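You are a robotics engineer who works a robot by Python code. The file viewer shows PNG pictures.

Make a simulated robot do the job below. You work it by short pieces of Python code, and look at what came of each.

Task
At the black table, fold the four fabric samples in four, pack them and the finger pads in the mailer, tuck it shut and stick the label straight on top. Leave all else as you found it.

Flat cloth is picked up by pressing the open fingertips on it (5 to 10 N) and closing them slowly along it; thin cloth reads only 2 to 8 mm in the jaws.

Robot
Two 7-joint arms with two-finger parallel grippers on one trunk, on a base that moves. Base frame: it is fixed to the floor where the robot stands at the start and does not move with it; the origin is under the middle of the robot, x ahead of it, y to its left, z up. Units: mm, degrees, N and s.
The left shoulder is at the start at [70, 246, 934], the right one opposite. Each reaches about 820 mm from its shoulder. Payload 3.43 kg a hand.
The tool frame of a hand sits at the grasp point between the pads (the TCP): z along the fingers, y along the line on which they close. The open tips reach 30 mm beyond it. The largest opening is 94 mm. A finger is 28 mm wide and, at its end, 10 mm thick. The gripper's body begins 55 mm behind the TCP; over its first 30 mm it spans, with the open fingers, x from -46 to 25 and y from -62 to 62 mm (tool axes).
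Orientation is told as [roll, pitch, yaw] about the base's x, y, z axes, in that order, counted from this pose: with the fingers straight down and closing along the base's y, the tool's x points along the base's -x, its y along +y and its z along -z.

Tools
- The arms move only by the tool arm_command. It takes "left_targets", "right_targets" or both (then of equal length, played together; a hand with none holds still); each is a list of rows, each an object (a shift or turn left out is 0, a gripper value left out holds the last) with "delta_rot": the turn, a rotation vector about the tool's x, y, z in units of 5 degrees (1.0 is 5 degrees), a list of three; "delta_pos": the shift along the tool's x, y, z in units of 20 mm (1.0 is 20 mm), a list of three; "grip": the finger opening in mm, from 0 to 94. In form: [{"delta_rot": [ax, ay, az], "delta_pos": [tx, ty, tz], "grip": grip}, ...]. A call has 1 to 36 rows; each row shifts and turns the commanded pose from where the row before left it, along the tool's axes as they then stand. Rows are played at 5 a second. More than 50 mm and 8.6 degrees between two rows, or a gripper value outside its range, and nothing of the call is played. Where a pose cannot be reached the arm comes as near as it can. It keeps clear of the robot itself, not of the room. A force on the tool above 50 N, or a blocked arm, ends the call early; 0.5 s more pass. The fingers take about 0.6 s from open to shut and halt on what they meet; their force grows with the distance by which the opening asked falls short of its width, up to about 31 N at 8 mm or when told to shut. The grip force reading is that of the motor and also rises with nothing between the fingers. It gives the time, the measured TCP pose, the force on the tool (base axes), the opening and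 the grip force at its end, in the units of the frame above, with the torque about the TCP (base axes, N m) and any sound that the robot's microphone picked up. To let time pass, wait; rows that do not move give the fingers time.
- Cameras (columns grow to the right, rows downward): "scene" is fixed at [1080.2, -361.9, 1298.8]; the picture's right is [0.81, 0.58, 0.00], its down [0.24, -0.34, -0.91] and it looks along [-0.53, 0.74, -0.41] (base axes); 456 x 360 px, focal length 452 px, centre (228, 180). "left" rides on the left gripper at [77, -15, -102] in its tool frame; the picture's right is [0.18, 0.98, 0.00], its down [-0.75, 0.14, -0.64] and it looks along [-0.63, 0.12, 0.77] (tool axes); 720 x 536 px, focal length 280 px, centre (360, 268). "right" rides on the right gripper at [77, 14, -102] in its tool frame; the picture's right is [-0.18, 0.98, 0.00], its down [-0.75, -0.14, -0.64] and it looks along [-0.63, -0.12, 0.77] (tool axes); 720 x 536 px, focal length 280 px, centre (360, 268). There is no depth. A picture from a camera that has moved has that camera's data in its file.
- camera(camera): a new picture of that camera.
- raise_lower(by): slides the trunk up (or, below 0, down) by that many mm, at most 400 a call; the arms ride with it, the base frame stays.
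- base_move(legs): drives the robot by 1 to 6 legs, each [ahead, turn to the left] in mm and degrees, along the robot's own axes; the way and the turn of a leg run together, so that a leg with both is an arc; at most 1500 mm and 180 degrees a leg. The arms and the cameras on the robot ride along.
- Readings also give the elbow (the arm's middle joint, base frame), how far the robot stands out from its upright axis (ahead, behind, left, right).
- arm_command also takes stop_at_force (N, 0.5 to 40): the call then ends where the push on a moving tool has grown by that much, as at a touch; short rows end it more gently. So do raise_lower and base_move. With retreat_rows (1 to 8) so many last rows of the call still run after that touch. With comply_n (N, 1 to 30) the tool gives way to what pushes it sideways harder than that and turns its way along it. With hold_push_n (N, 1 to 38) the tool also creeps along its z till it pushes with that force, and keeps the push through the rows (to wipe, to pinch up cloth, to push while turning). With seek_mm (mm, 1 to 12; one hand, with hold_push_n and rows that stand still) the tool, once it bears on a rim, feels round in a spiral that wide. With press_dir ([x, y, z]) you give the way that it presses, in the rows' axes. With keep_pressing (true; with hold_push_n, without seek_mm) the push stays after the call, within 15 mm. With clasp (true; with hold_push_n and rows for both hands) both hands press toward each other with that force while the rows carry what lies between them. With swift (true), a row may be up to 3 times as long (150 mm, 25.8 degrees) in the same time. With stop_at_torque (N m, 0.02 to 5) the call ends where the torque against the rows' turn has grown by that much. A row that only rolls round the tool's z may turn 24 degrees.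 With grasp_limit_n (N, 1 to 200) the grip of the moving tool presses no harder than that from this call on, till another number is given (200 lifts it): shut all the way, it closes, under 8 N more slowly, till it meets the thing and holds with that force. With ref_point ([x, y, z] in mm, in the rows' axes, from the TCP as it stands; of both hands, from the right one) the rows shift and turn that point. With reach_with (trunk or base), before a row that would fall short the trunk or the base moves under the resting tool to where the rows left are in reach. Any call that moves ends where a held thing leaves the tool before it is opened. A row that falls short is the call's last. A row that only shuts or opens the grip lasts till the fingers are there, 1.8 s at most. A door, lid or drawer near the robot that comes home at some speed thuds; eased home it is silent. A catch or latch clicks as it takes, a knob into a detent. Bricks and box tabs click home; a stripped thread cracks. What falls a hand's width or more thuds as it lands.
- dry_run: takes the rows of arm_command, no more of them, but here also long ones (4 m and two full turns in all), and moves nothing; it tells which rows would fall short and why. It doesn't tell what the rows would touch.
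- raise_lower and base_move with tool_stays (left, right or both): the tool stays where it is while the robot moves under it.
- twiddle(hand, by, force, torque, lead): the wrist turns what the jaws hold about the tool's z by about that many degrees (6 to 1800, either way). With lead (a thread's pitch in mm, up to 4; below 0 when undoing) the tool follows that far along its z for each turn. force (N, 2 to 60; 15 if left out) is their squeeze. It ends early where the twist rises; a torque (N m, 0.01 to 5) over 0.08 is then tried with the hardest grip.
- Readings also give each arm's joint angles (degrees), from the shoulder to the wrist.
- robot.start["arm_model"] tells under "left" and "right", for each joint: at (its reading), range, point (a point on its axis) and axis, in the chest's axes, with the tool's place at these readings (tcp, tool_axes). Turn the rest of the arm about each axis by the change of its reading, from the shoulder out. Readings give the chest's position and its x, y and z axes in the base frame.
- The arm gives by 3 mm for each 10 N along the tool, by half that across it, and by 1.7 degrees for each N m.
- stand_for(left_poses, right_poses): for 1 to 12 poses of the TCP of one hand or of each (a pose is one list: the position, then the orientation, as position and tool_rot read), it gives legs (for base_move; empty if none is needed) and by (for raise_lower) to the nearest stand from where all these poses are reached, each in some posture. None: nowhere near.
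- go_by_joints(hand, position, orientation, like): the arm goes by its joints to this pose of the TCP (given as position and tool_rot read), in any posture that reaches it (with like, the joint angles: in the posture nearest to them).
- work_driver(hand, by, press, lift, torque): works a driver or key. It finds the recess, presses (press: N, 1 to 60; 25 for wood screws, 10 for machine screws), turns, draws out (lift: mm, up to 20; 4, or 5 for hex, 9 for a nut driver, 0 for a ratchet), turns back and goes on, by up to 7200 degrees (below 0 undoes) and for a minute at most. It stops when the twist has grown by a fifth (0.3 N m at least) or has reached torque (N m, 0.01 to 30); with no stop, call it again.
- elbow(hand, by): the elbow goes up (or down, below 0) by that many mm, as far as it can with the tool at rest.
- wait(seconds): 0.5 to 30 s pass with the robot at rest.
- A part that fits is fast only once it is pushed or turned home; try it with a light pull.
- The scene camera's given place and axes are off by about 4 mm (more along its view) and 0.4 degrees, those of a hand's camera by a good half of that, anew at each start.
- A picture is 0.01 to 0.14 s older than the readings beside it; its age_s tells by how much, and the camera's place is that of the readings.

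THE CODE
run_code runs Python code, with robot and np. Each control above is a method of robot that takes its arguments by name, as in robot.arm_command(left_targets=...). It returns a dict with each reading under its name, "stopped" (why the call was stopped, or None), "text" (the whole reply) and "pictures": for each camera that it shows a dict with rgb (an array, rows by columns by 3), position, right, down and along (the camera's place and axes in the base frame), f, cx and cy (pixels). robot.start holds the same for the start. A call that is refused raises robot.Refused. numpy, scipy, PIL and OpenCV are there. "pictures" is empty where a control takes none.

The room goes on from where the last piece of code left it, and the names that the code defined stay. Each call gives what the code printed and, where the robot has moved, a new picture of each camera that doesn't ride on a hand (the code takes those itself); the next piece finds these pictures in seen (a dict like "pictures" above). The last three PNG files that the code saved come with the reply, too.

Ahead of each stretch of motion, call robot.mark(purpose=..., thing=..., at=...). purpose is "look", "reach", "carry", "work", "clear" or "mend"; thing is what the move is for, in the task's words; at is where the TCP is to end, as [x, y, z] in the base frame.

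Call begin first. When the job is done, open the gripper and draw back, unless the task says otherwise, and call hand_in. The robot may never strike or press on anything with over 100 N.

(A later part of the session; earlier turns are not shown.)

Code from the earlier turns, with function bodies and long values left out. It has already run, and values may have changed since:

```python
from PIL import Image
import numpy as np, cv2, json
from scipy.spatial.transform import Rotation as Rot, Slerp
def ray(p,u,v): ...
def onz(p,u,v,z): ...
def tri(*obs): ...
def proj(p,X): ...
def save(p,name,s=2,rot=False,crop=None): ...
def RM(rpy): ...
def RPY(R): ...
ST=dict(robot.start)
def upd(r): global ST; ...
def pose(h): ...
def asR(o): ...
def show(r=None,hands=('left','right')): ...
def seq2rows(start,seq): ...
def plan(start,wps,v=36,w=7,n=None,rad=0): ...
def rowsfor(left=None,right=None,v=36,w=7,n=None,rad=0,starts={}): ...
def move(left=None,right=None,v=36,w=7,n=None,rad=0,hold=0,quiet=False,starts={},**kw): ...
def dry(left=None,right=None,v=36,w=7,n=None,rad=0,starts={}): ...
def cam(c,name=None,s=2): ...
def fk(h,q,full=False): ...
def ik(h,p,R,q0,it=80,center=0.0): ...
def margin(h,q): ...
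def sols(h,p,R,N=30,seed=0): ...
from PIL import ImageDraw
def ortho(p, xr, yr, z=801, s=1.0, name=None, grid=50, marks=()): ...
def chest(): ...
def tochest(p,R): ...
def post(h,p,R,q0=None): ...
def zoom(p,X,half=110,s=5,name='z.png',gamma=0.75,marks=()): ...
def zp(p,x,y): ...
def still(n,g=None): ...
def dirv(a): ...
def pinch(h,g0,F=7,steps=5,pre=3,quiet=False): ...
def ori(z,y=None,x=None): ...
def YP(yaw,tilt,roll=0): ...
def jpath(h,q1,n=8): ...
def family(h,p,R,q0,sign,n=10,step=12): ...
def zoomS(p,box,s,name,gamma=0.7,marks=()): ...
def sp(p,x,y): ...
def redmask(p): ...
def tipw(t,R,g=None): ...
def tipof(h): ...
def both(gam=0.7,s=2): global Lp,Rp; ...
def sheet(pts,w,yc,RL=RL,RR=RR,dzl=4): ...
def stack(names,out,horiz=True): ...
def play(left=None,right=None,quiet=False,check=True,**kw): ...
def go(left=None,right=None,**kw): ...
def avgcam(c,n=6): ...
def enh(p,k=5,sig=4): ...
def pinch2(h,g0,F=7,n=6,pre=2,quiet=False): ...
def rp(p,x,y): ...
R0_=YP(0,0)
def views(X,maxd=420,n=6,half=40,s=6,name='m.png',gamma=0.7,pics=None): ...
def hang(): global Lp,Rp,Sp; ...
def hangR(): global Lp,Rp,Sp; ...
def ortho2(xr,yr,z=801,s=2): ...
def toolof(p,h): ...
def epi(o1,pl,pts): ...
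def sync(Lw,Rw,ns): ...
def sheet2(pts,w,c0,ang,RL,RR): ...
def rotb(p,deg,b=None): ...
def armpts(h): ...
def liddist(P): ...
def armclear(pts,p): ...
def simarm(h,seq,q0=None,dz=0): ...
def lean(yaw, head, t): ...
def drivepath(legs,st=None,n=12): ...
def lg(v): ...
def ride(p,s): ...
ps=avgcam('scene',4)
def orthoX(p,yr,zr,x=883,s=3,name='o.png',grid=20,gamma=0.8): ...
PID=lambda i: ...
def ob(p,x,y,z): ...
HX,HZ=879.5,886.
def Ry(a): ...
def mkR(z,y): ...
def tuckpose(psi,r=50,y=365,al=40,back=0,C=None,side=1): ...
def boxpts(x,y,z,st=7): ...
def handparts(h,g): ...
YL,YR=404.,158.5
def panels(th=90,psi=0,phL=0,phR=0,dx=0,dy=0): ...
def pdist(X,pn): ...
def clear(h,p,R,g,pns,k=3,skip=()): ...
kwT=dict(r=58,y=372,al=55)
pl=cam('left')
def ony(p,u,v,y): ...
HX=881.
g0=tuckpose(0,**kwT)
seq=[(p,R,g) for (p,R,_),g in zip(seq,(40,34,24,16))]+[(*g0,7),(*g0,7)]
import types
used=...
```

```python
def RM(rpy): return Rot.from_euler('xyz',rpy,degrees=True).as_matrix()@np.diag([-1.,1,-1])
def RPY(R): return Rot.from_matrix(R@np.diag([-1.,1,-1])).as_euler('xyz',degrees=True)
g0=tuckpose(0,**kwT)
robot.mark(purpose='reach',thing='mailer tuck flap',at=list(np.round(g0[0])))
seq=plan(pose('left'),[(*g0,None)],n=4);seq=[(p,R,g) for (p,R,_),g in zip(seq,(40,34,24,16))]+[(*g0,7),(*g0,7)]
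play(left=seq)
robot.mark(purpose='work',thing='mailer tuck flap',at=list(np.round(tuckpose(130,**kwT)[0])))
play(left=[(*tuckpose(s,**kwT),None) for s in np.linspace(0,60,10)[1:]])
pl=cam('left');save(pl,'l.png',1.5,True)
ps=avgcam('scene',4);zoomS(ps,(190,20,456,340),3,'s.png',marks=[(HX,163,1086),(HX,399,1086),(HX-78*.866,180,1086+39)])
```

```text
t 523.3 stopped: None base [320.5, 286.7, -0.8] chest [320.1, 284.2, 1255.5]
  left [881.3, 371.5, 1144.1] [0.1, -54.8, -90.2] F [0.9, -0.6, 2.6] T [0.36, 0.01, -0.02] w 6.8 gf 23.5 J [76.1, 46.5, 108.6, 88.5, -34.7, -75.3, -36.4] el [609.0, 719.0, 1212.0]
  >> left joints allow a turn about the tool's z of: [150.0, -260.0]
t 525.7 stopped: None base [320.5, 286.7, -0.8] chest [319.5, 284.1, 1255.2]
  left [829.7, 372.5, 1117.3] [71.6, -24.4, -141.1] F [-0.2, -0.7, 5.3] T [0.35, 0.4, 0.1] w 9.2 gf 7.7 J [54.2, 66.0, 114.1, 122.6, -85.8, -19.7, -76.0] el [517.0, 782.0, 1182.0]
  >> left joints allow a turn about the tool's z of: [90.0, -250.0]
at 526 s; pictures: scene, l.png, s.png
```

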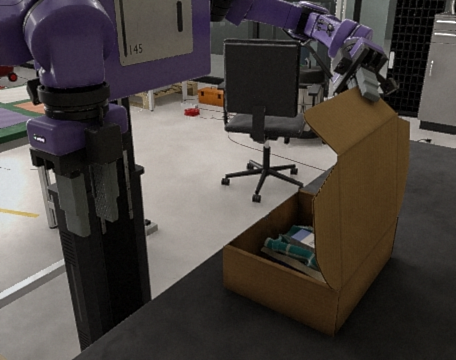

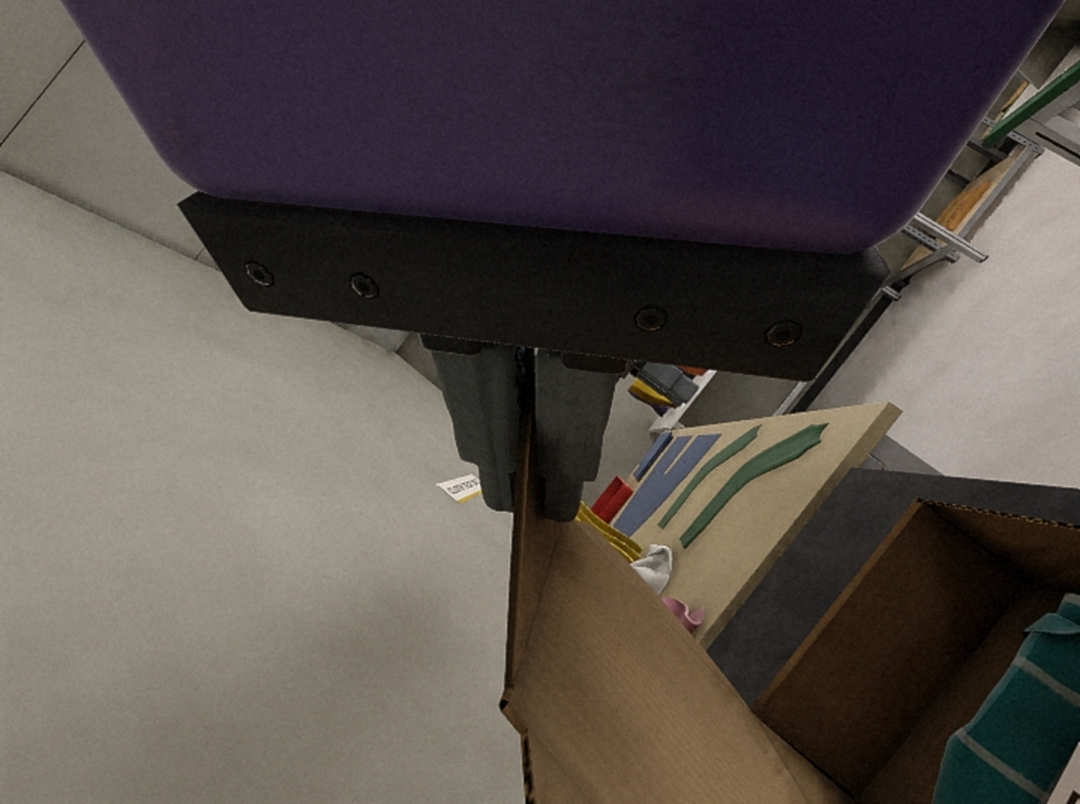

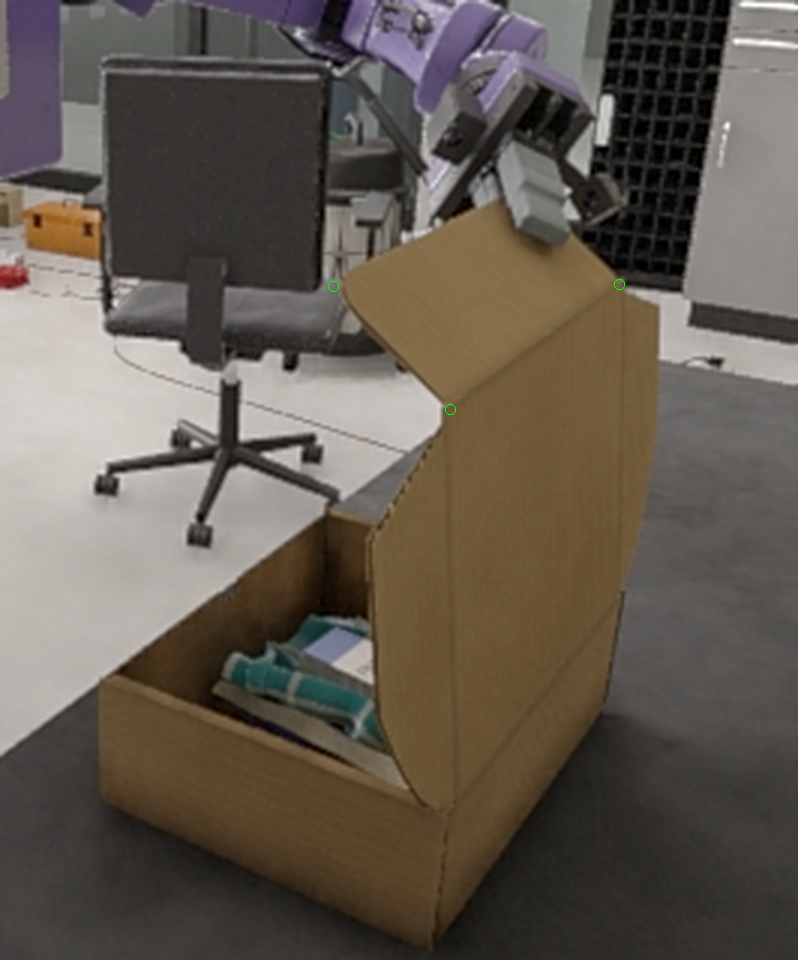

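```python
pr=cam('right');ortho(pr,(660,940),(130,330),886,3.5,'b.png',20);
def wire(p,pns,name,box=None,s=3,rot=False,gamma=0.8,keys=None):
    box=box or (0,0,p['rgb'].shape[1],p['rgb'].shape[0])
    im=Image.fromarray((255*(p['rgb']/255.)**gamma).astype(np.uint8)).crop(box);im=im.resize((int(im.width*s),int(im.height*s)),Image.LANCZOS);d=ImageDraw.Draw(im,'RGBA')
    for k,(o,u,v,poly,t) in pns.items():
        if k=='table' or (keys and k not in keys): continue
        X=o+poly[:,:1]*u+poly[:,1:]*v;X=np.r_[X,X[:1]]
        for A,B in zip(X[:-1],X[1:]):
            L=A+(B-A)*np.linspace(0,1,12)[:,None];L=L[(L-p['position'])@p['along']>20]
            if len(L)>1: d.line([tuple(q) for q in (proj(p,L)-box[:2])*s],fill=(0,255,0,150))
    if rot: im=im.rotate(180)
    im.save(name)
wire(ps,panels(82,52,0,0,27,0),'s.png',(190,40,456,350),3.5)
wire(pl,panels(82,52,0,0,27,0),'l.png',None,2,True)
print(ST['text'])
```

```text
time: 525.7
left_position: [829.7, 372.5, 1117.3]
left_tool_rot: [71.6, -24.4, -141.1]
left_contact_force: [-0.2, -0.7, 5.3]
left_ft_torque: [0.35, 0.4, 0.1]
left_width: 9.2
left_grip_force: 7.7
left_joint angles: [54.2, 66.0, 114.1, 122.6, -85.8, -19.7, -76.0]
left_elbow: [517.0, 782.0, 1182.0]
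right_position: [687.0, -86.6, 1063.5]
right_tool_rot: [0.0, 0.2, 1.6]
right_contact_force: [0.0, 0.1, 0.3]
right_ft_torque: [-0.03, -0.04, 0.01]
right_width: 30.9
right_grip_force: 0.0
right_joint angles: [107.7, 93.8, 72.4, 129.0, -54.8, -110.8, 69.3]
right_elbow: [396.9, -253.0, 1249.0]
left joints allow a turn about the tool's z of: [90.0, -250.0]
trunk travel left (down, up): [-835.0, 5.0]
robot x, y, heading: [320.5, 286.7, -0.8]
stands out: [540.0, 270.0, 570.0, 600.0]
chest position: [319.5, 284.1, 1255.2]
chest axes: [[1.0, -0.0085, 0.0004], [0.0085, 1.0, 0.0001], [-0.0004, -0.0001, 1.0]]
at 526 s; pictures: b.png, s.png, l.png
```

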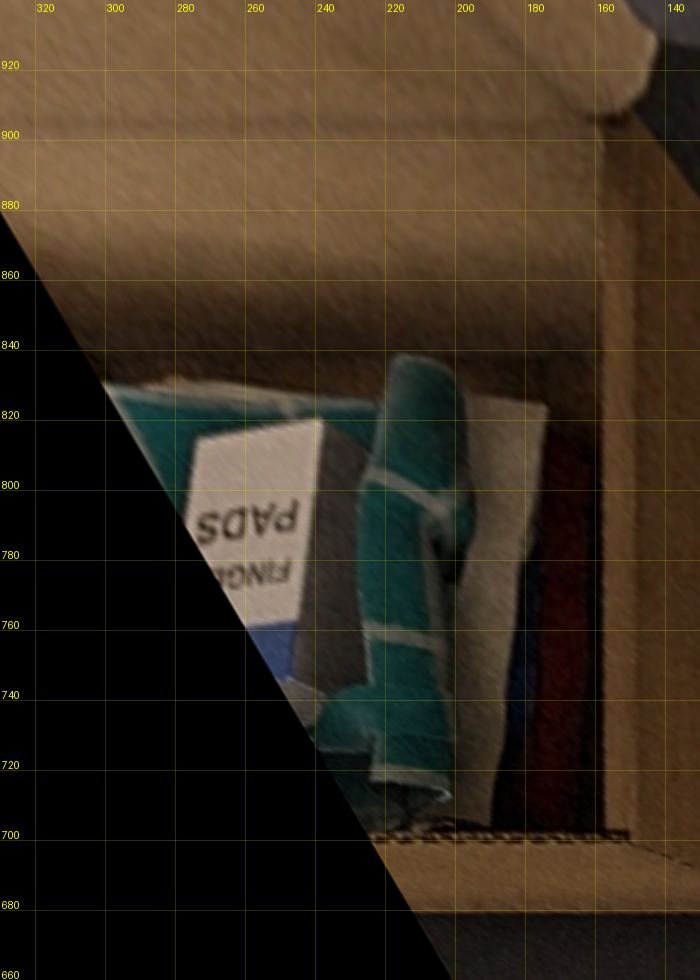

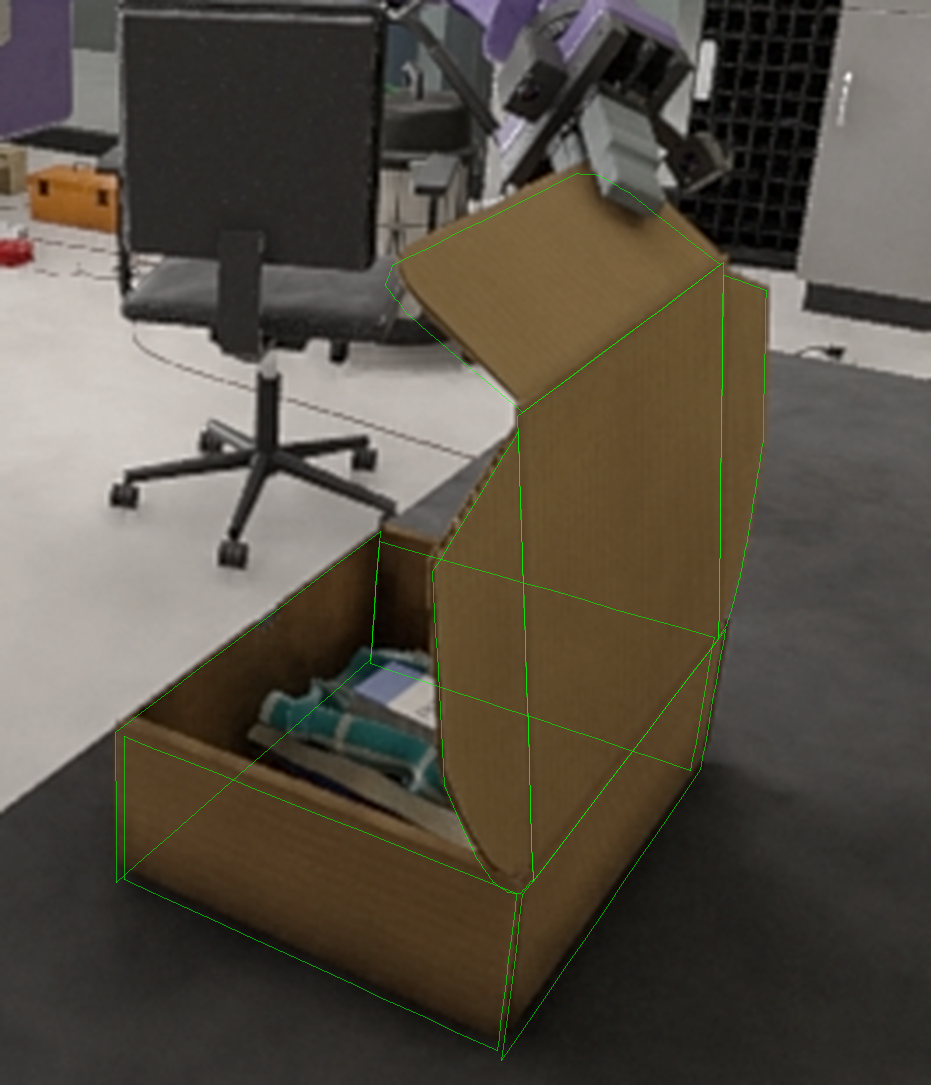

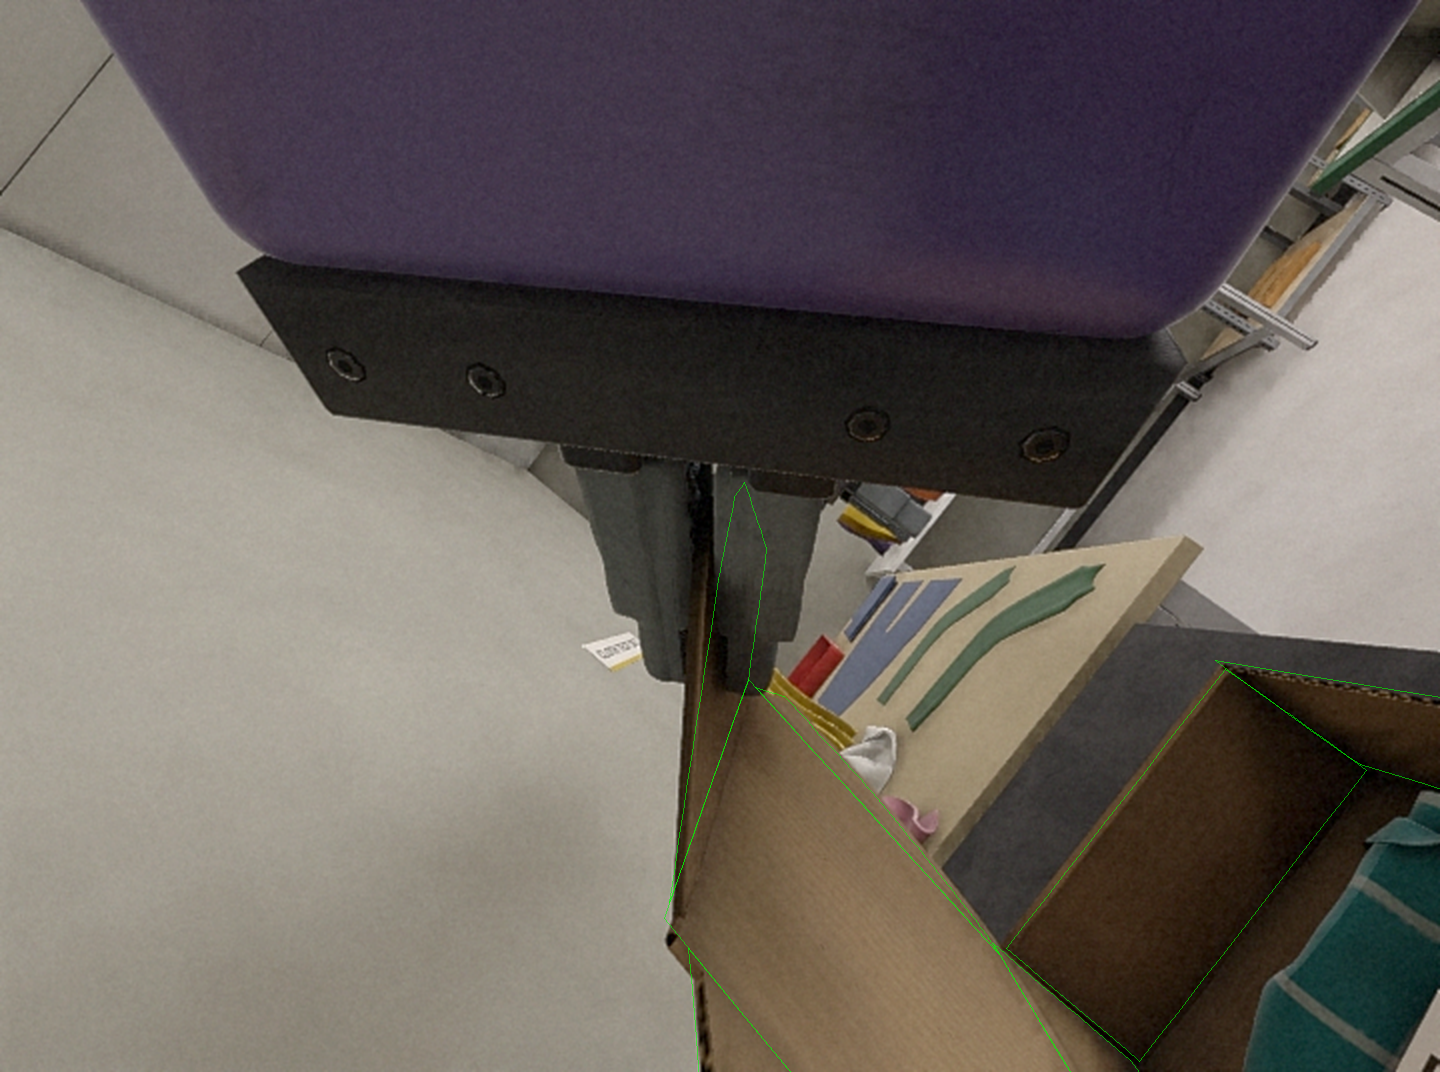

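```python
BX=dict(dx=25.,dy=1.)
def lidframe(th,dx=0,dy=0):
    return np.array([HX+dx,dy,HZ]),Ry(th-90)@[0,0,1.],Ry(th-90)@[-1.,0,0]
def dustpose(h,th,ph,s=150,f=50,al=60,back=0,camup=True,dx=None,dy=None):
    H,es,en=lidframe(th,BX['dx'] if dx is None else dx,BX['dy'] if dy is None else dy);sd=1 if h=='left' else -1;ey=np.array([0,1.,0])
    c,s_=np.cos(np.radians(ph)),np.sin(np.radians(ph));fd=sd*c*ey+s_*en;a=np.radians(al)
    z=-np.cos(a)*es-np.sin(a)*fd;x=(np.sin(a)*es-np.cos(a)*fd)*(1 if camup else -1)
    R=np.stack([x,np.cross(z,x),z],1)
    return H+(YL if sd>0 else YR)*ey+s*es+f*fd-back*z,R
for camup in(True,False):
  for al,s,f in((45,145,52),(55,140,52),(65,140,52)):
    kw=dict(s=s,f=f,al=al,camup=camup)
    print(kw)
    for th,ph in((83,0),(83,92),(83,125),(55,92),(45,92)):
        print('   ',th,ph,[ (ps_,)+clear('right',*dustpose('right',th,ph,**kw),4,panels(th,ps_,0,ph,**BX),1,skip=[('f','dR')])[0] for ps_ in(10,50,80,110)])
```

```text
{'s': 145, 'f': 52, 'al': 45, 'camup': True}
    83 0 [(10, 19.5, 'f+', 'lid'), (50, 19.5, 'f+', 'lid'), (80, 19.5, 'f+', 'lid'), (110, 19.5, 'f+', 'lid')]
    83 92 [(10, 18.9, 'f-', 'lid'), (50, 8.2, 'cam', 'tuck'), (80, 3.5, 'body', 'tuck'), (110, -0.4, 'f-', 'tuck')]
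    83 125 [(10, 8.2, 'f-', 'lid'), (50, -1.4, 'body', 'tuck'), (80, -1.5, 'body', 'tuck'), (110, -1.4, 'body', 'tuck')]
    55 92 [(10, 18.9, 'f-', 'lid'), (50, 8.2, 'cam', 'tuck'), (80, 3.5, 'body', 'tuck'), (110, -0.4, 'f-', 'tuck')]
    45 92 [(10, 18.1, 'body', 'front'), (50, 8.2, 'cam', 'tuck'), (80, 3.5, 'body', 'tuck'), (110, -0.4, 'f-', 'tuck')]
{'s': 140, 'f': 52, 'al': 55, 'camup': True}
    83 0 [(10, 18.0, 'f+', 'lid'), (50, 18.0, 'f+', 'lid'), (80, 18.0, 'f+', 'lid'), (110, 18.0, 'f+', 'lid')]
    83 92 [(10, 17.4, 'f-', 'lid'), (50, 17.4, 'f-', 'lid'), (80, 17.4, 'f-', 'lid'), (110, 0.1, 'f-', 'tuck')]
    83 125 [(10, 6.9, 'f-', 'lid'), (50, 2.4, 'cam', 'tuck'), (80, -1.5, 'body', 'tuck'), (110, -1.5, 'f-', 'tuck')]
    55 92 [(10, 17.4, 'f-', 'lid'), (50, 17.4, 'f-', 'lid'), (80, 17.4, 'f-', 'lid'), (110, 0.1, 'f-', 'tuck')]
    45 92 [(10, 1.8, 'body', 'front'), (50, 1.8, 'body', 'front'), (80, 1.8, 'body', 'front'), (110, 0.1, 'f-', 'tuck')]
{'s': 140, 'f': 52, 'al': 65, 'camup': True}
    83 0 [(10, 17.5, 'f+', 'lid'), (50, 17.5, 'f+', 'lid'), (80, 17.5, 'f+', 'lid'), (110, 17.5, 'f+', 'lid')]
    83 92 [(10, 16.9, 'f-', 'lid'), (50, 16.9, 'f-', 'lid'), (80, 16.9, 'f-', 'lid'), (110, 6.2, 'f-', 'tuck')]
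    83 125 [(10, 6.5, 'f-', 'lid'), (50, 6.5, 'f-', 'lid'), (80, -0.9, 'body', 'tuck'), (110, -1.4, 'f-', 'tuck')]
    55 92 [(10, 16.9, 'f-', 'lid'), (50, 16.9, 'f-', 'lid'), (80, 16.9, 'f-', 'lid'), (110, 6.2, 'f-', 'tuck')]
    45 92 [(10, -4.3, 'body', 'wR'), (50, -4.3, 'body', 'wR'), (80, -4.3, 'body', 'wR'), (110, -4.3, 'body', 'wR')]
{'s': 145, 'f': 52, 'al': 45, 'camup': False}
    83 0 [(10, 19.5, 'f+', 'lid'), (50, 19.5, 'f+', 'lid'), (80, 19.5, 'f+', 'lid'), (110, 19.5, 'f+', 'lid')]
    83 92 [(10, 18.9, 'f+', 'lid'), (50, 18.9, 'f+', 'lid'), (80, -1.2, 'body', 'tuck'), (110, -0.4, 'f+', 'tuck')]
    83 125 [(10, 7.7, 'body', 'tuck'), (50, -1.1, 'body', 'tuck'), (80, -1.5, 'body', 'tuck'), (110, -1.4, 'f-', 'tuck')]
    55 92 [(10, 18.9, 'f+', 'lid'), (50, 18.9, 'f+', 'lid'), (80, -1.2, 'body', 'tuck'), (110, -0.4, 'f+', 'tuck')]
    45 92 [(10, 17.8, 'cam', 'front'), (50, 17.8, 'cam', 'front'), (80, -1.2, 'body', 'tuck'), (110, -0.4, 'f+', 'tuck')]
{'s': 140, 'f': 52, 'al': 55, 'camup': False}
    83 0 [(10, 18.0, 'f+', 'lid'), (50, 18.0, 'f+', 'lid'), (80, 18.0, 'f+', 'lid'), (110, 18.0, 'f+', 'lid')]
    83 92 [(10, 17.4, 'f+', 'lid'), (50, 17.4, 'f+', 'lid'), (80, -1.4, 'body', 'tuck'), (110, 0.1, 'f+', 'tuck')]
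    83 125 [(10, 6.9, 'f+', 'lid'), (50, 5.5, 'body', 'tuck'), (80, -1.5, 'body', 'tuck'), (110, -1.5, 'f+', 'tuck')]
    55 92 [(10, 1.2, 'cam', 'front'), (50, 1.2, 'cam', 'front'), (80, -1.4, 'body', 'tuck'), (110, 0.1, 'f+', 'tuck')]
    45 92 [(10, -1.8, 'cam', 'wR'), (50, -1.8, 'cam', 'wR'), (80, -1.8, 'cam', 'wR'), (110, -1.8, 'cam', 'wR')]
{'s': 140, 'f': 52, 'al': 65, 'camup': False}
    83 0 [(10, 17.5, 'f+', 'lid'), (50, 17.5, 'f+', 'lid'), (80, 17.5, 'f+', 'lid'), (110, 17.5, 'f+', 'lid')]
    83 92 [(10, 16.9, 'f+', 'lid'), (50, 16.9, 'f+', 'lid'), (80, 7.7, 'body', 'tuck'), (110, 6.2, 'f+', 'tuck')]
    83 125 [(10, 6.5, 'f+', 'lid'), (50, 6.5, 'f+', 'lid'), (80, -1.5, 'body', 'tuck'), (110, -1.4, 'body', 'tuck')]
    55 92 [(10, -2.4, 'cam', 'wR'), (50, -2.4, 'cam', 'wR'), (80, -2.4, 'cam', 'wR'), (110, -2.4, 'cam', 'wR')]
    45 92 [(10, -3.0, 'cam', 'wR'), (50, -3.0, 'cam', 'wR'), (80, -3.0, 'cam', 'wR'), (110, -3.0, 'cam', 'wR')]
at 526 s; pictures: none, as the robot has not moved
```

```python
kwD=dict(s=128,f=54,al=55,camup=True)
for th,ph in((83,0),(83,92),(83,110),(83,125),(55,92),(48,92)):
    print('   ',th,ph,[ (ps_,)+clear('right',*dustpose('right',th,ph,**kwD),4,panels(th,ps_,0,ph,**BX),1,skip=[('f','dR')])[0] for ps_ in(10,50,80,110)])
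preR=dustpose('right',83,0,back=75,**kwD);print(preR[0],RPY(preR[1]))
seq=plan(pose('right'),[(preR[0]+[-40,-30,25],preR[1],36),(*preR,36),(*dustpose('right',83,0,**kwD),36)],v=40,w=8)
n0=len(seq)
seq2=[(*dustpose('right',83,ph,**kwD),4) for ph in np.linspace(0,120,17)[1:]]+[(*dustpose('right',83,ph,**kwD),4) for ph in(113,106,99,92)]+[(*dustpose('right',th,92,**kwD),4) for th in np.linspace(83,48,7)[1:]]
for q,e,pts,p,R in simarm('right',seq+seq2)[::-2][::-1]:
    print(np.round(p),np.round(q),round(e,3),'el',np.round(pts[3]),'wr',np.round(pts[5]))
print(n0,robot.dry_run(right_targets=seq2rows(pose('right'),seq[::-2][::-1]+seq2))['text'])
```

```text
83 0 [(10, 14.9, 'body', 'dR'), (50, 14.9, 'body', 'dR'), (80, 14.9, 'body', 'dR'), (110, 14.9, 'body', 'dR')]
    83 92 [(10, 14.9, 'body', 'dR'), (50, 13.2, 'cam', 'tuck'), (80, 14.9, 'body', 'dR'), (110, 9.9, 'body', 'tuck')]
    83 110 [(10, 14.2, 'f-', 'lid'), (50, 3.0, 'cam', 'tuck'), (80, 8.4, 'cam', 'tuck'), (110, -1.1, 'body', 'tuck')]
    83 125 [(10, 8.6, 'f-', 'lid'), (50, -0.6, 'cam', 'tuck'), (80, -1.4, 'body', 'tuck'), (110, -1.5, 'body', 'tuck')]
    55 92 [(10, 14.9, 'body', 'dR'), (50, 13.2, 'cam', 'tuck'), (80, 14.9, 'body', 'dR'), (110, 9.9, 'body', 'tuck')]
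    48 92 [(10, 1.4, 'body', 'front'), (50, 1.4, 'body', 'front'), (80, 1.4, 'body', 'front'), (110, 1.4, 'body', 'front')]
[ 885.2   44.1 1055.7] [ 12.1  54.4 -80.1]
[ 712.  -71. 1066.] [ 107.   87.   72.  120.  -45. -108.   78.] 0.0 el [ 431. -251. 1260.] wr [ 729.  -97. 1254.]
[ 737.  -55. 1069.] [ 106.   81.   71.  111.  -37. -104.   84.] 0.0 el [ 457. -245. 1267.] wr [ 765. -110. 1249.]
[ 762.  -39. 1072.] [105.  77.  71. 103. -29. -99.  90.] 0.0 el [ 478. -239. 1270.] wr [ 792. -124. 1239.]
[ 787.  -23. 1074.] [103.  73.  70.  97. -22. -93.  95.] 0.0 el [ 494. -233. 1270.] wr [ 812. -135. 1226.]
[ 812.   -7. 1077.] [100.  71.  70.  93. -16. -86.  99.] 0.0 el [ 505. -229. 1267.] wr [ 825. -142. 1211.]
[ 836.    9. 1080.] [ 98.  70.  70.  90. -11. -77. 104.] 0.0 el [ 513. -225. 1263.] wr [ 831. -143. 1195.]
[ 882.   42. 1058.] [ 93.  60.  71.  81.  -7. -71. 102.] 0.0 el [ 557. -200. 1256.] wr [ 869. -114. 1166.]
[ 890.  106. 1013.] [ 88.  51.  70.  81. -10. -60.  98.] 0.0 el [ 588. -173. 1239.] wr [ 877.  -50. 1121.]
[ 877.  107. 1011.] [ 90.  59.  67.  95. -19. -37. 101.] 0.0 el [ 556. -200. 1245.] wr [ 823.  -43. 1115.]
[ 864.  113. 1010.] [ 97.  63.  57. 108. -31. -13. 109.] 0.001 el [ 540. -211. 1259.] wr [ 773.  -22. 1108.]
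[ 853.  121. 1008.] [114.  55.  34. 118. -35.  16. 115.] 0.001 el [ 558. -193. 1307.] wr [ 730.   11. 1103.]
[ 844.  132. 1007.] [118.  46.  29. 124. -26.  42. 110.] 0.0 el [ 586. -161. 1331.] wr [ 697.   55. 1099.]
[ 839.  146. 1007.] [115.  36.  33. 126. -18.  66. 107.] 0.0 el [ 616. -124. 1335.] wr [ 676.  105. 1097.]
[ 837.  160. 1006.] [111.  27.  39. 124. -10.  85. 106.] 0.0 el [ 643.  -79. 1331.] wr [ 669.  160. 1096.]
[ 839.  173. 1007.] [108.  18.  45. 118.  -1. 100. 106.] 0.0 el [ 661.  -34. 1323.] wr [ 676.  214. 1097.]
[ 844.  186. 1007.] [105.  10.  50. 108.   8. 111. 106.] 0.0 el [ 671.    6. 1312.] wr [ 697.  264. 1099.]
[ 839.  174. 1007.] [108.  17.  45. 118.   0. 101. 106.] 0.0 el [ 662.  -31. 1322.] wr [ 677.  217. 1097.]
[ 837.  161. 1006.] [111.  26.  40. 124.  -9.  87. 106.] 0.0 el [ 646.  -74. 1329.] wr [ 669.  167. 1096.]
[814. 161. 990.] [107.  16.  33. 124. -28. 107. 111.] 0.0 el [ 664.  -31. 1313.] wr [ 632.  167. 1044.]
[795. 161. 969.] [101.   3.  24. 119. -42. 130. 111.] 0.0 el [ 677.   34. 1285.] wr [606. 167. 985.]
[780. 161. 945.] [ 94. -14.  14. 109. -50. 155. 107.] 0.0 el [ 669.  111. 1244.] wr [592. 167. 922.]
16 every row is in reach
at 526 s; pictures: scene
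```

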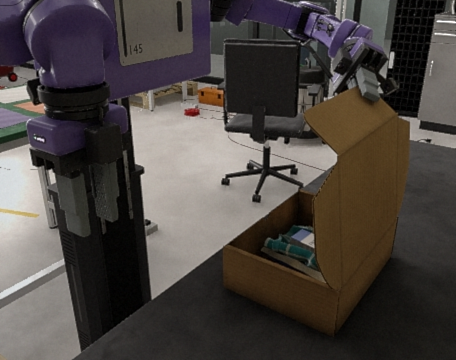

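```python
robot.mark(purpose='reach',thing='mailer dust flap (right)',at=list(np.round(dustpose('right',83,0,**kwD)[0])))
wps=[(preR[0]+[-25,-22,18],preR[1],36),(*preR,36)]
seq=plan(pose('right'),wps,v=40,w=8,rad=20)
print(min(clear('right',p,R,36,panels(83,47,0,0,**BX),1)[0] for p,R,g in seq))
go(right=wps,v=40,w=8,rad=20)
pr=cam('right');print(pr['id'],pr['position']);wire(pr,panels(83,47,0,0,**BX),'r.png',None,2,True)
```

```text
(18.5, 'f+', 'dR')
t 529.0 stopped: None base [320.5, 286.7, -0.8] chest [319.7, 284.1, 1255.2]
  right [885.1, 44.4, 1055.2] [11.9, 54.5, -80.2] F [-0.5, 0.2, -0.1] T [0.0, -0.09, -0.04] w 35.7 gf 0.1 J [93.1, 58.6, 70.5, 80.6, -6.9, -70.8, 101.3] el [561.0, -197.0, 1255.0]
  >> right joints allow a turn about the tool's z of: [100.0, -300.0]
240 [ 884.4    4.7 1176.9]
at 529 s; pictures: scene, r.png
```

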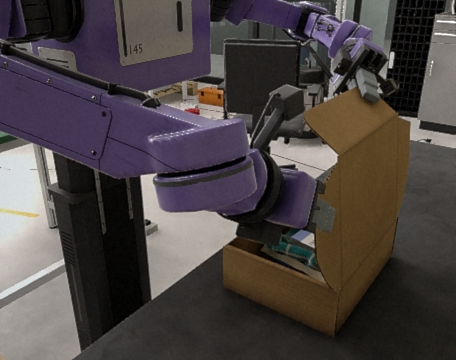

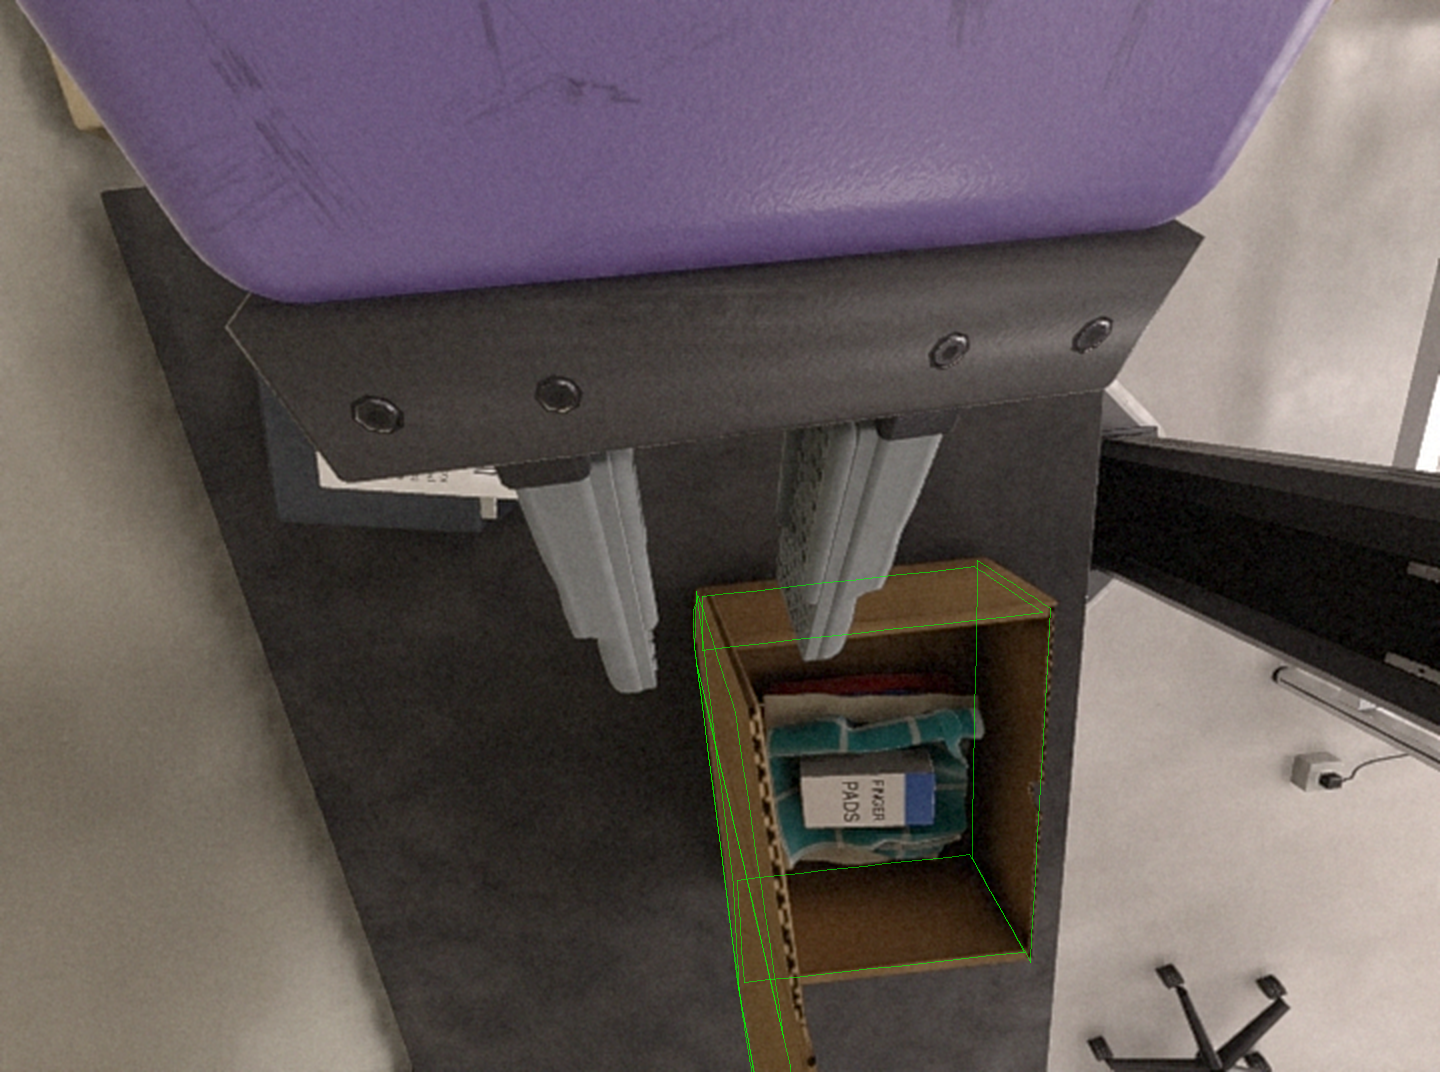

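```python
from scipy.optimize import least_squares
zoom(pr,(885,100,1030),110,6,'z.png',0.7)
for xy,y in(((755,710),85.5),((812,1060),159.5),((705,598),159.5)): print(np.round(ony(*rp(pr,*xy),y),1))
H,es,en=lidframe(83,**BX)
for s,f in((168,74),(194,0),(85,74),(40,50),(1,0)): print(np.round(H+[0,YR-f,0]+s*es,1))
p0,Rr=pose('right');g=ST['right_width']
mk=[p0+Rr@[a,b*g/2,30] for a in(14,-14) for b in (1,-1)]
zoom(pr,(885,100,1030),110,6,'z.png',0.7,marks=mk+[H+[0,YR-f,0]+s*es for s,f in((168,74),(194,0),(85,74),(40,50),(1,0))])
```

```text
[ 880.5   85.5 1052.5]
[ 876.4  159.5 1083.8]
[901.  159.5 785.9]
[ 885.5   85.5 1052.7]
[ 882.4  159.5 1078.6]
[895.6  85.5 970.4]
[901.1 109.5 925.7]
[905.9 159.5 887. ]
at 529 s; pictures: z.png
```

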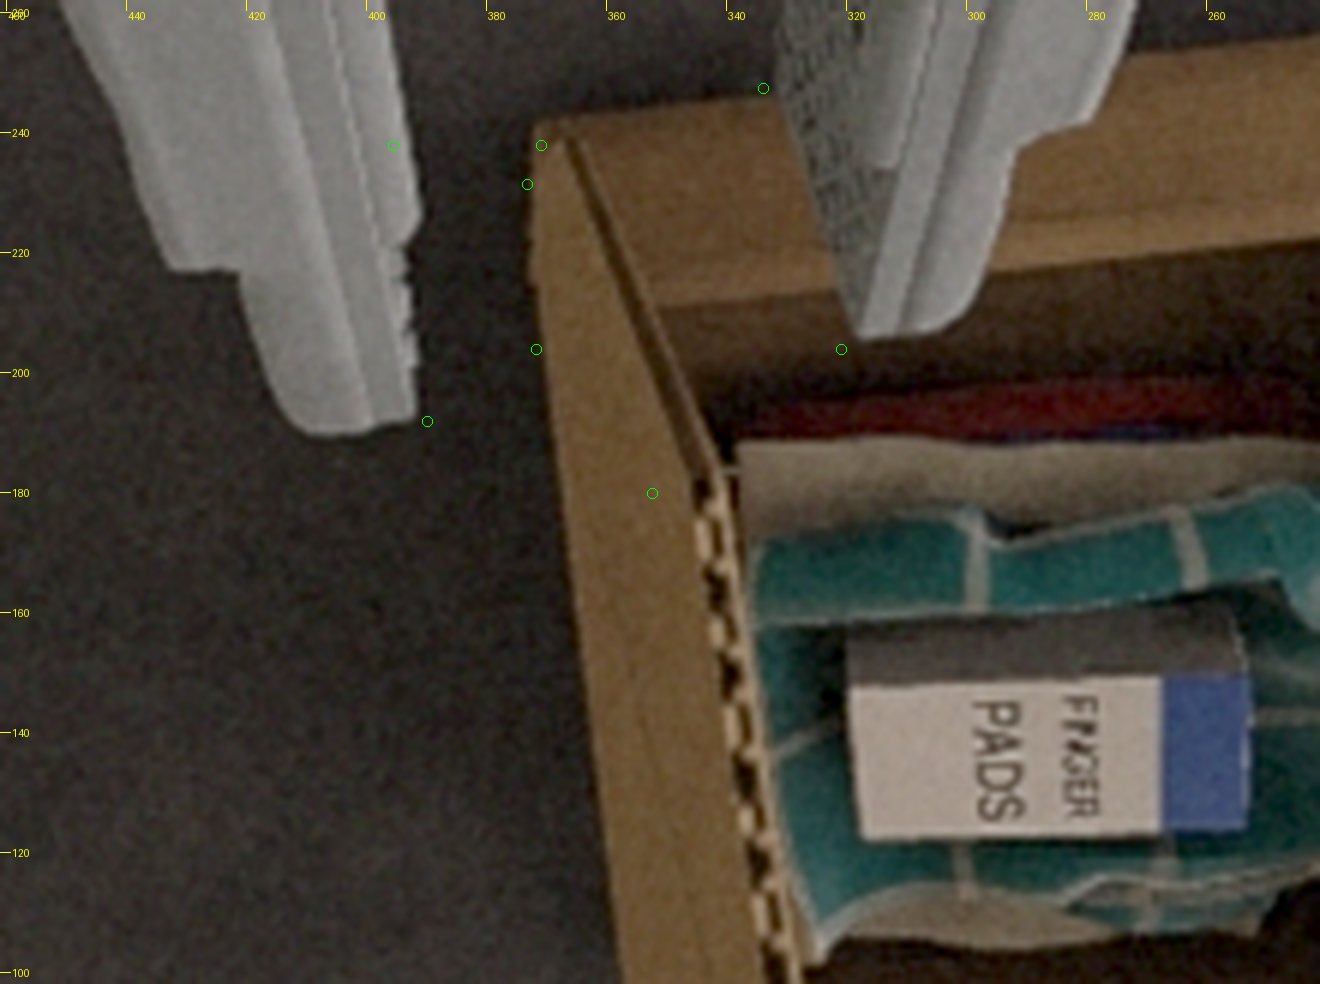

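```python
BX=dict(dx=23.5,dy=1.);TH=81.8
gR=dustpose('right',TH,0,**kwD)
robot.mark(purpose='reach',thing='mailer dust flap (right)',at=list(np.round(gR[0])))
seq=plan(pose('right'),[(*dustpose('right',TH,0,back=52,**kwD),None),(*gR,None)],n=4);seq=[(p,R,g) for (p,R,_),g in zip(seq,(36,32,24,16))]+[(*gR,0),(*gR,0),(*gR,0)]
play(right=seq);show()
pr=cam('right');wire(pr,panels(TH,47,0,0,**BX),'r.png',None,2,True)
```

```text
t 531.3 stopped: None base [320.5, 286.7, -0.8] chest [319.8, 284.0, 1254.8]
  right [886.5, 104.8, 1013.0] [13.9, 54.0, -78.6] F [-0.1, -0.2, -0.1] T [0.07, 0.11, -0.01] w 6.5 gf 30.4 J [87.9, 52.7, 71.1, 82.5, -11.6, -58.7, 97.1] el [583.0, -178.0, 1238.0]
  >> right joints allow a turn about the tool's z of: [110.0, -300.0]
t 531.3 stopped: None base [320.5, 286.7, -0.8] chest [319.8, 284.0, 1254.8]
  left [829.8, 372.4, 1116.2] [71.6, -24.6, -141.1] F [-0.4, -1.0, 4.3] T [0.28, 0.35, 0.05] w 8.8 gf 5.3 J [54.1, 66.0, 114.0, 122.5, -85.4, -19.7, -76.3] el [517.0, 782.0, 1181.0]
  right [886.5, 104.8, 1013.0] [13.9, 54.0, -78.6] F [-0.1, -0.2, -0.1] T [0.07, 0.11, -0.01] w 6.5 gf 30.4 J [87.9, 52.7, 71.1, 82.5, -11.6, -58.7, 97.1] el [583.0, -178.0, 1238.0]
  >> right joints allow a turn about the tool's z of: [110.0, -300.0]
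at 531 s; pictures: scene, r.png
```

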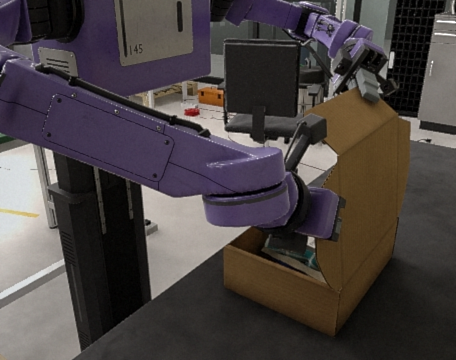

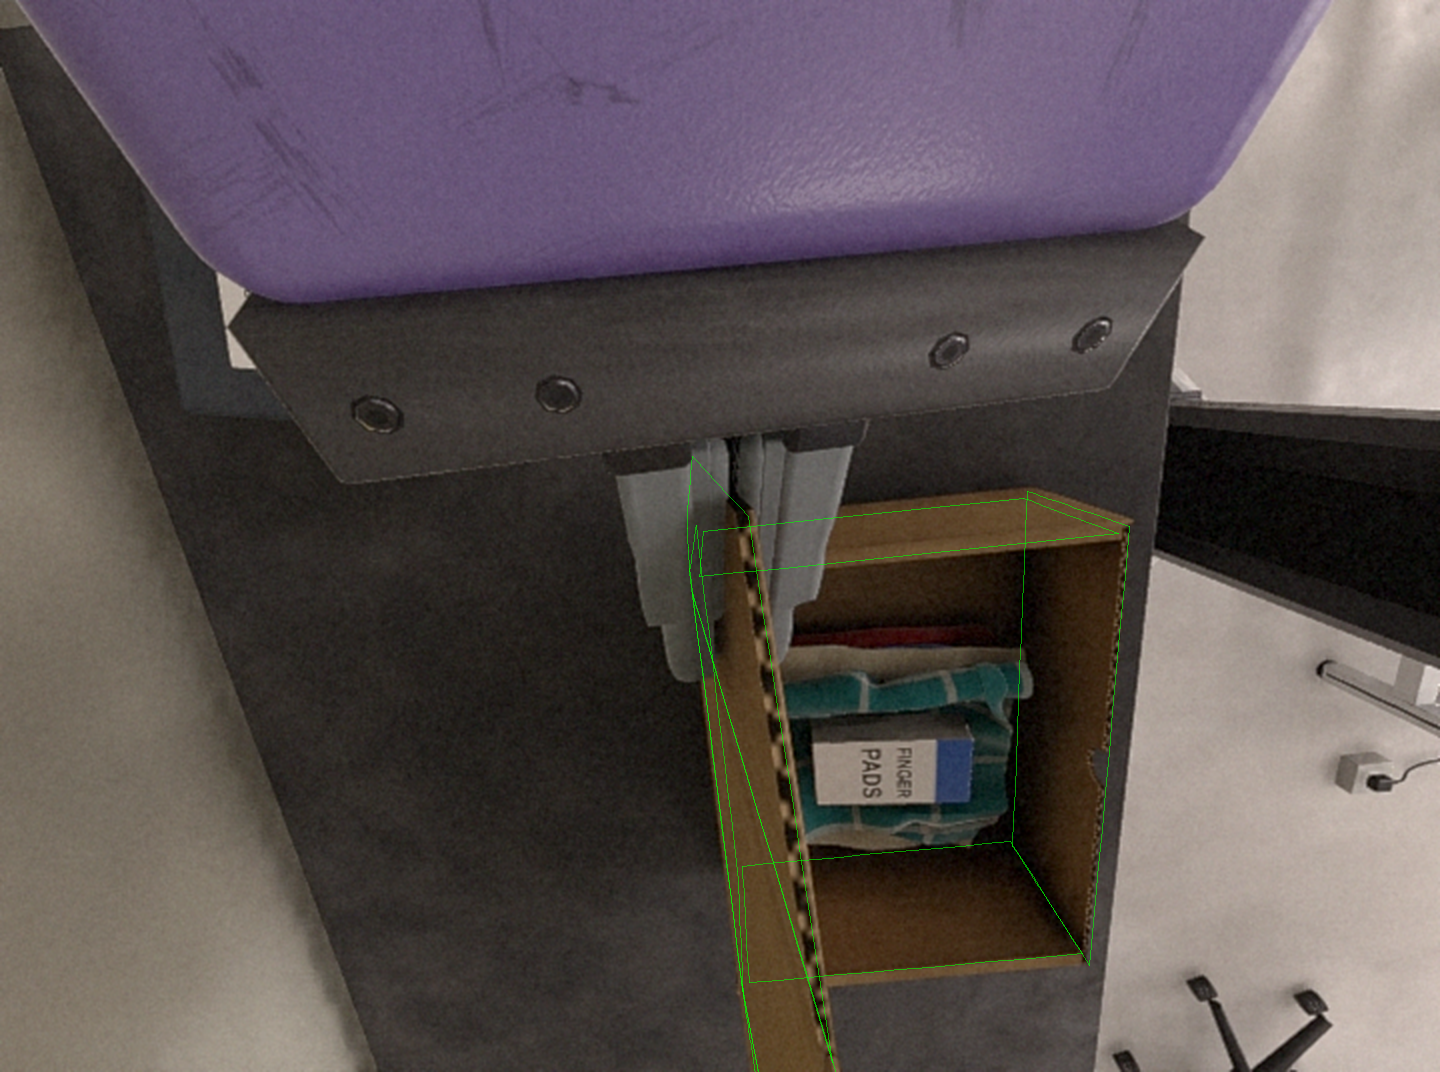

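```python
CT=np.array([877.5,0,1084.]);pT,RT=pose('left')
def tk(a,back=0):
    Q=Ry(-(a-60));R=Q@RT;return CT+Q@(pT-CT)-back*R[:,2],R
for a in(100,120,130,136,140): print(a,clear('left',*tk(a),8,panels(TH,a-8-5,0,0,dx=25,dy=1),3,skip=[('f','tuck')]))
seq=[(*tk(a),None) for a in np.linspace(60,136,13)[1:]]
for q,e,pts,p,R in simarm('left',seq)[1::2]: print(np.round(p),np.round(q),round(e,3),'el',np.round(pts[3]),'wr',np.round(pts[5]))
print(robot.dry_run(left_targets=seq2rows(pose('left'),seq))['text'])
robot.mark(purpose='work',thing='mailer tuck flap',at=list(np.round(tk(136)[0])))
play(left=seq[:6],quiet=True);show()
pl=cam('left');wire(pl,panels(TH,85,0,0,**BX),'l.png',None,1.5,True)
```

```text
100 [(27.0, 'f-', 'lid'), (27.3, 'body', 'tuck'), (28.3, 'f+', 'lid')]
120 [(20.7, 'cam', 'dL'), (21.2, 'f-', 'lid'), (27.3, 'body', 'tuck')]
130 [(15.4, 'cam', 'dL'), (17.2, 'f-', 'lid'), (26.3, 'body', 'dL')]
136 [(12.0, 'cam', 'dL'), (14.5, 'f-', 'lid'), (17.2, 'body', 'dL')]
140 [(9.5, 'cam', 'dL'), (11.0, 'body', 'dL'), (12.6, 'f-', 'lid')]
[ 824.  372. 1105.] [ 49.  67. 113. 124. -94.  -7. -89.] 0.001 el [ 506.  784. 1172.] wr [ 720.  528. 1138.]
[ 821.  372. 1093.] [  56.   67.  100.  122. -107.   10.  -97.] 0.0 el [ 511.  785. 1181.] wr [ 712.  528. 1102.]
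[ 820.  372. 1080.] [  52.   65.   98.  118. -120.   23. -105.] 0.0 el [ 514.  779. 1168.] wr [ 713.  528. 1065.]
[ 822.  372. 1068.] [  50.   62.   97.  112. -132.   35. -112.] 0.0 el [ 521.  769. 1152.] wr [ 721.  528. 1030.]
[ 827.  372. 1056.] [  48.   57.   97.  104. -144.   47. -120.] 0.0 el [ 531.  755. 1135.] wr [736. 528. 996.]
[ 835.  372. 1046.] [  46.   52.   97.   95. -155.   59. -128.] 0.0 el [ 543.  737. 1118.] wr [759. 528. 968.]
every row is in reach
t 533.0 stopped: None base [320.5, 286.7, -0.8] chest [320.2, 284.2, 1255.6]
  left [821.1, 372.9, 1079.8] [94.2, 6.2, -144.8] F [0.1, 1.0, 3.7] T [0.26, 0.41, 0.18] w 9.2 gf 7.4 J [52.8, 65.2, 97.3, 118.4, -119.1, 22.9, -105.3] el [515.0, 779.0, 1169.0]
  right [887.0, 104.5, 1012.9] [14.4, 53.8, -78.2] F [0.1, -1.7, -0.5] T [-0.09, -0.07, -0.08] w 6.5 gf 31.2 J [87.8, 52.8, 71.1, 82.6, -11.8, -58.4, 96.8] el [583.0, -178.0, 1239.0]
  >> left joints allow a turn about the tool's z of: [100.0, -290.0]
at 533 s; pictures: scene, l.png
```

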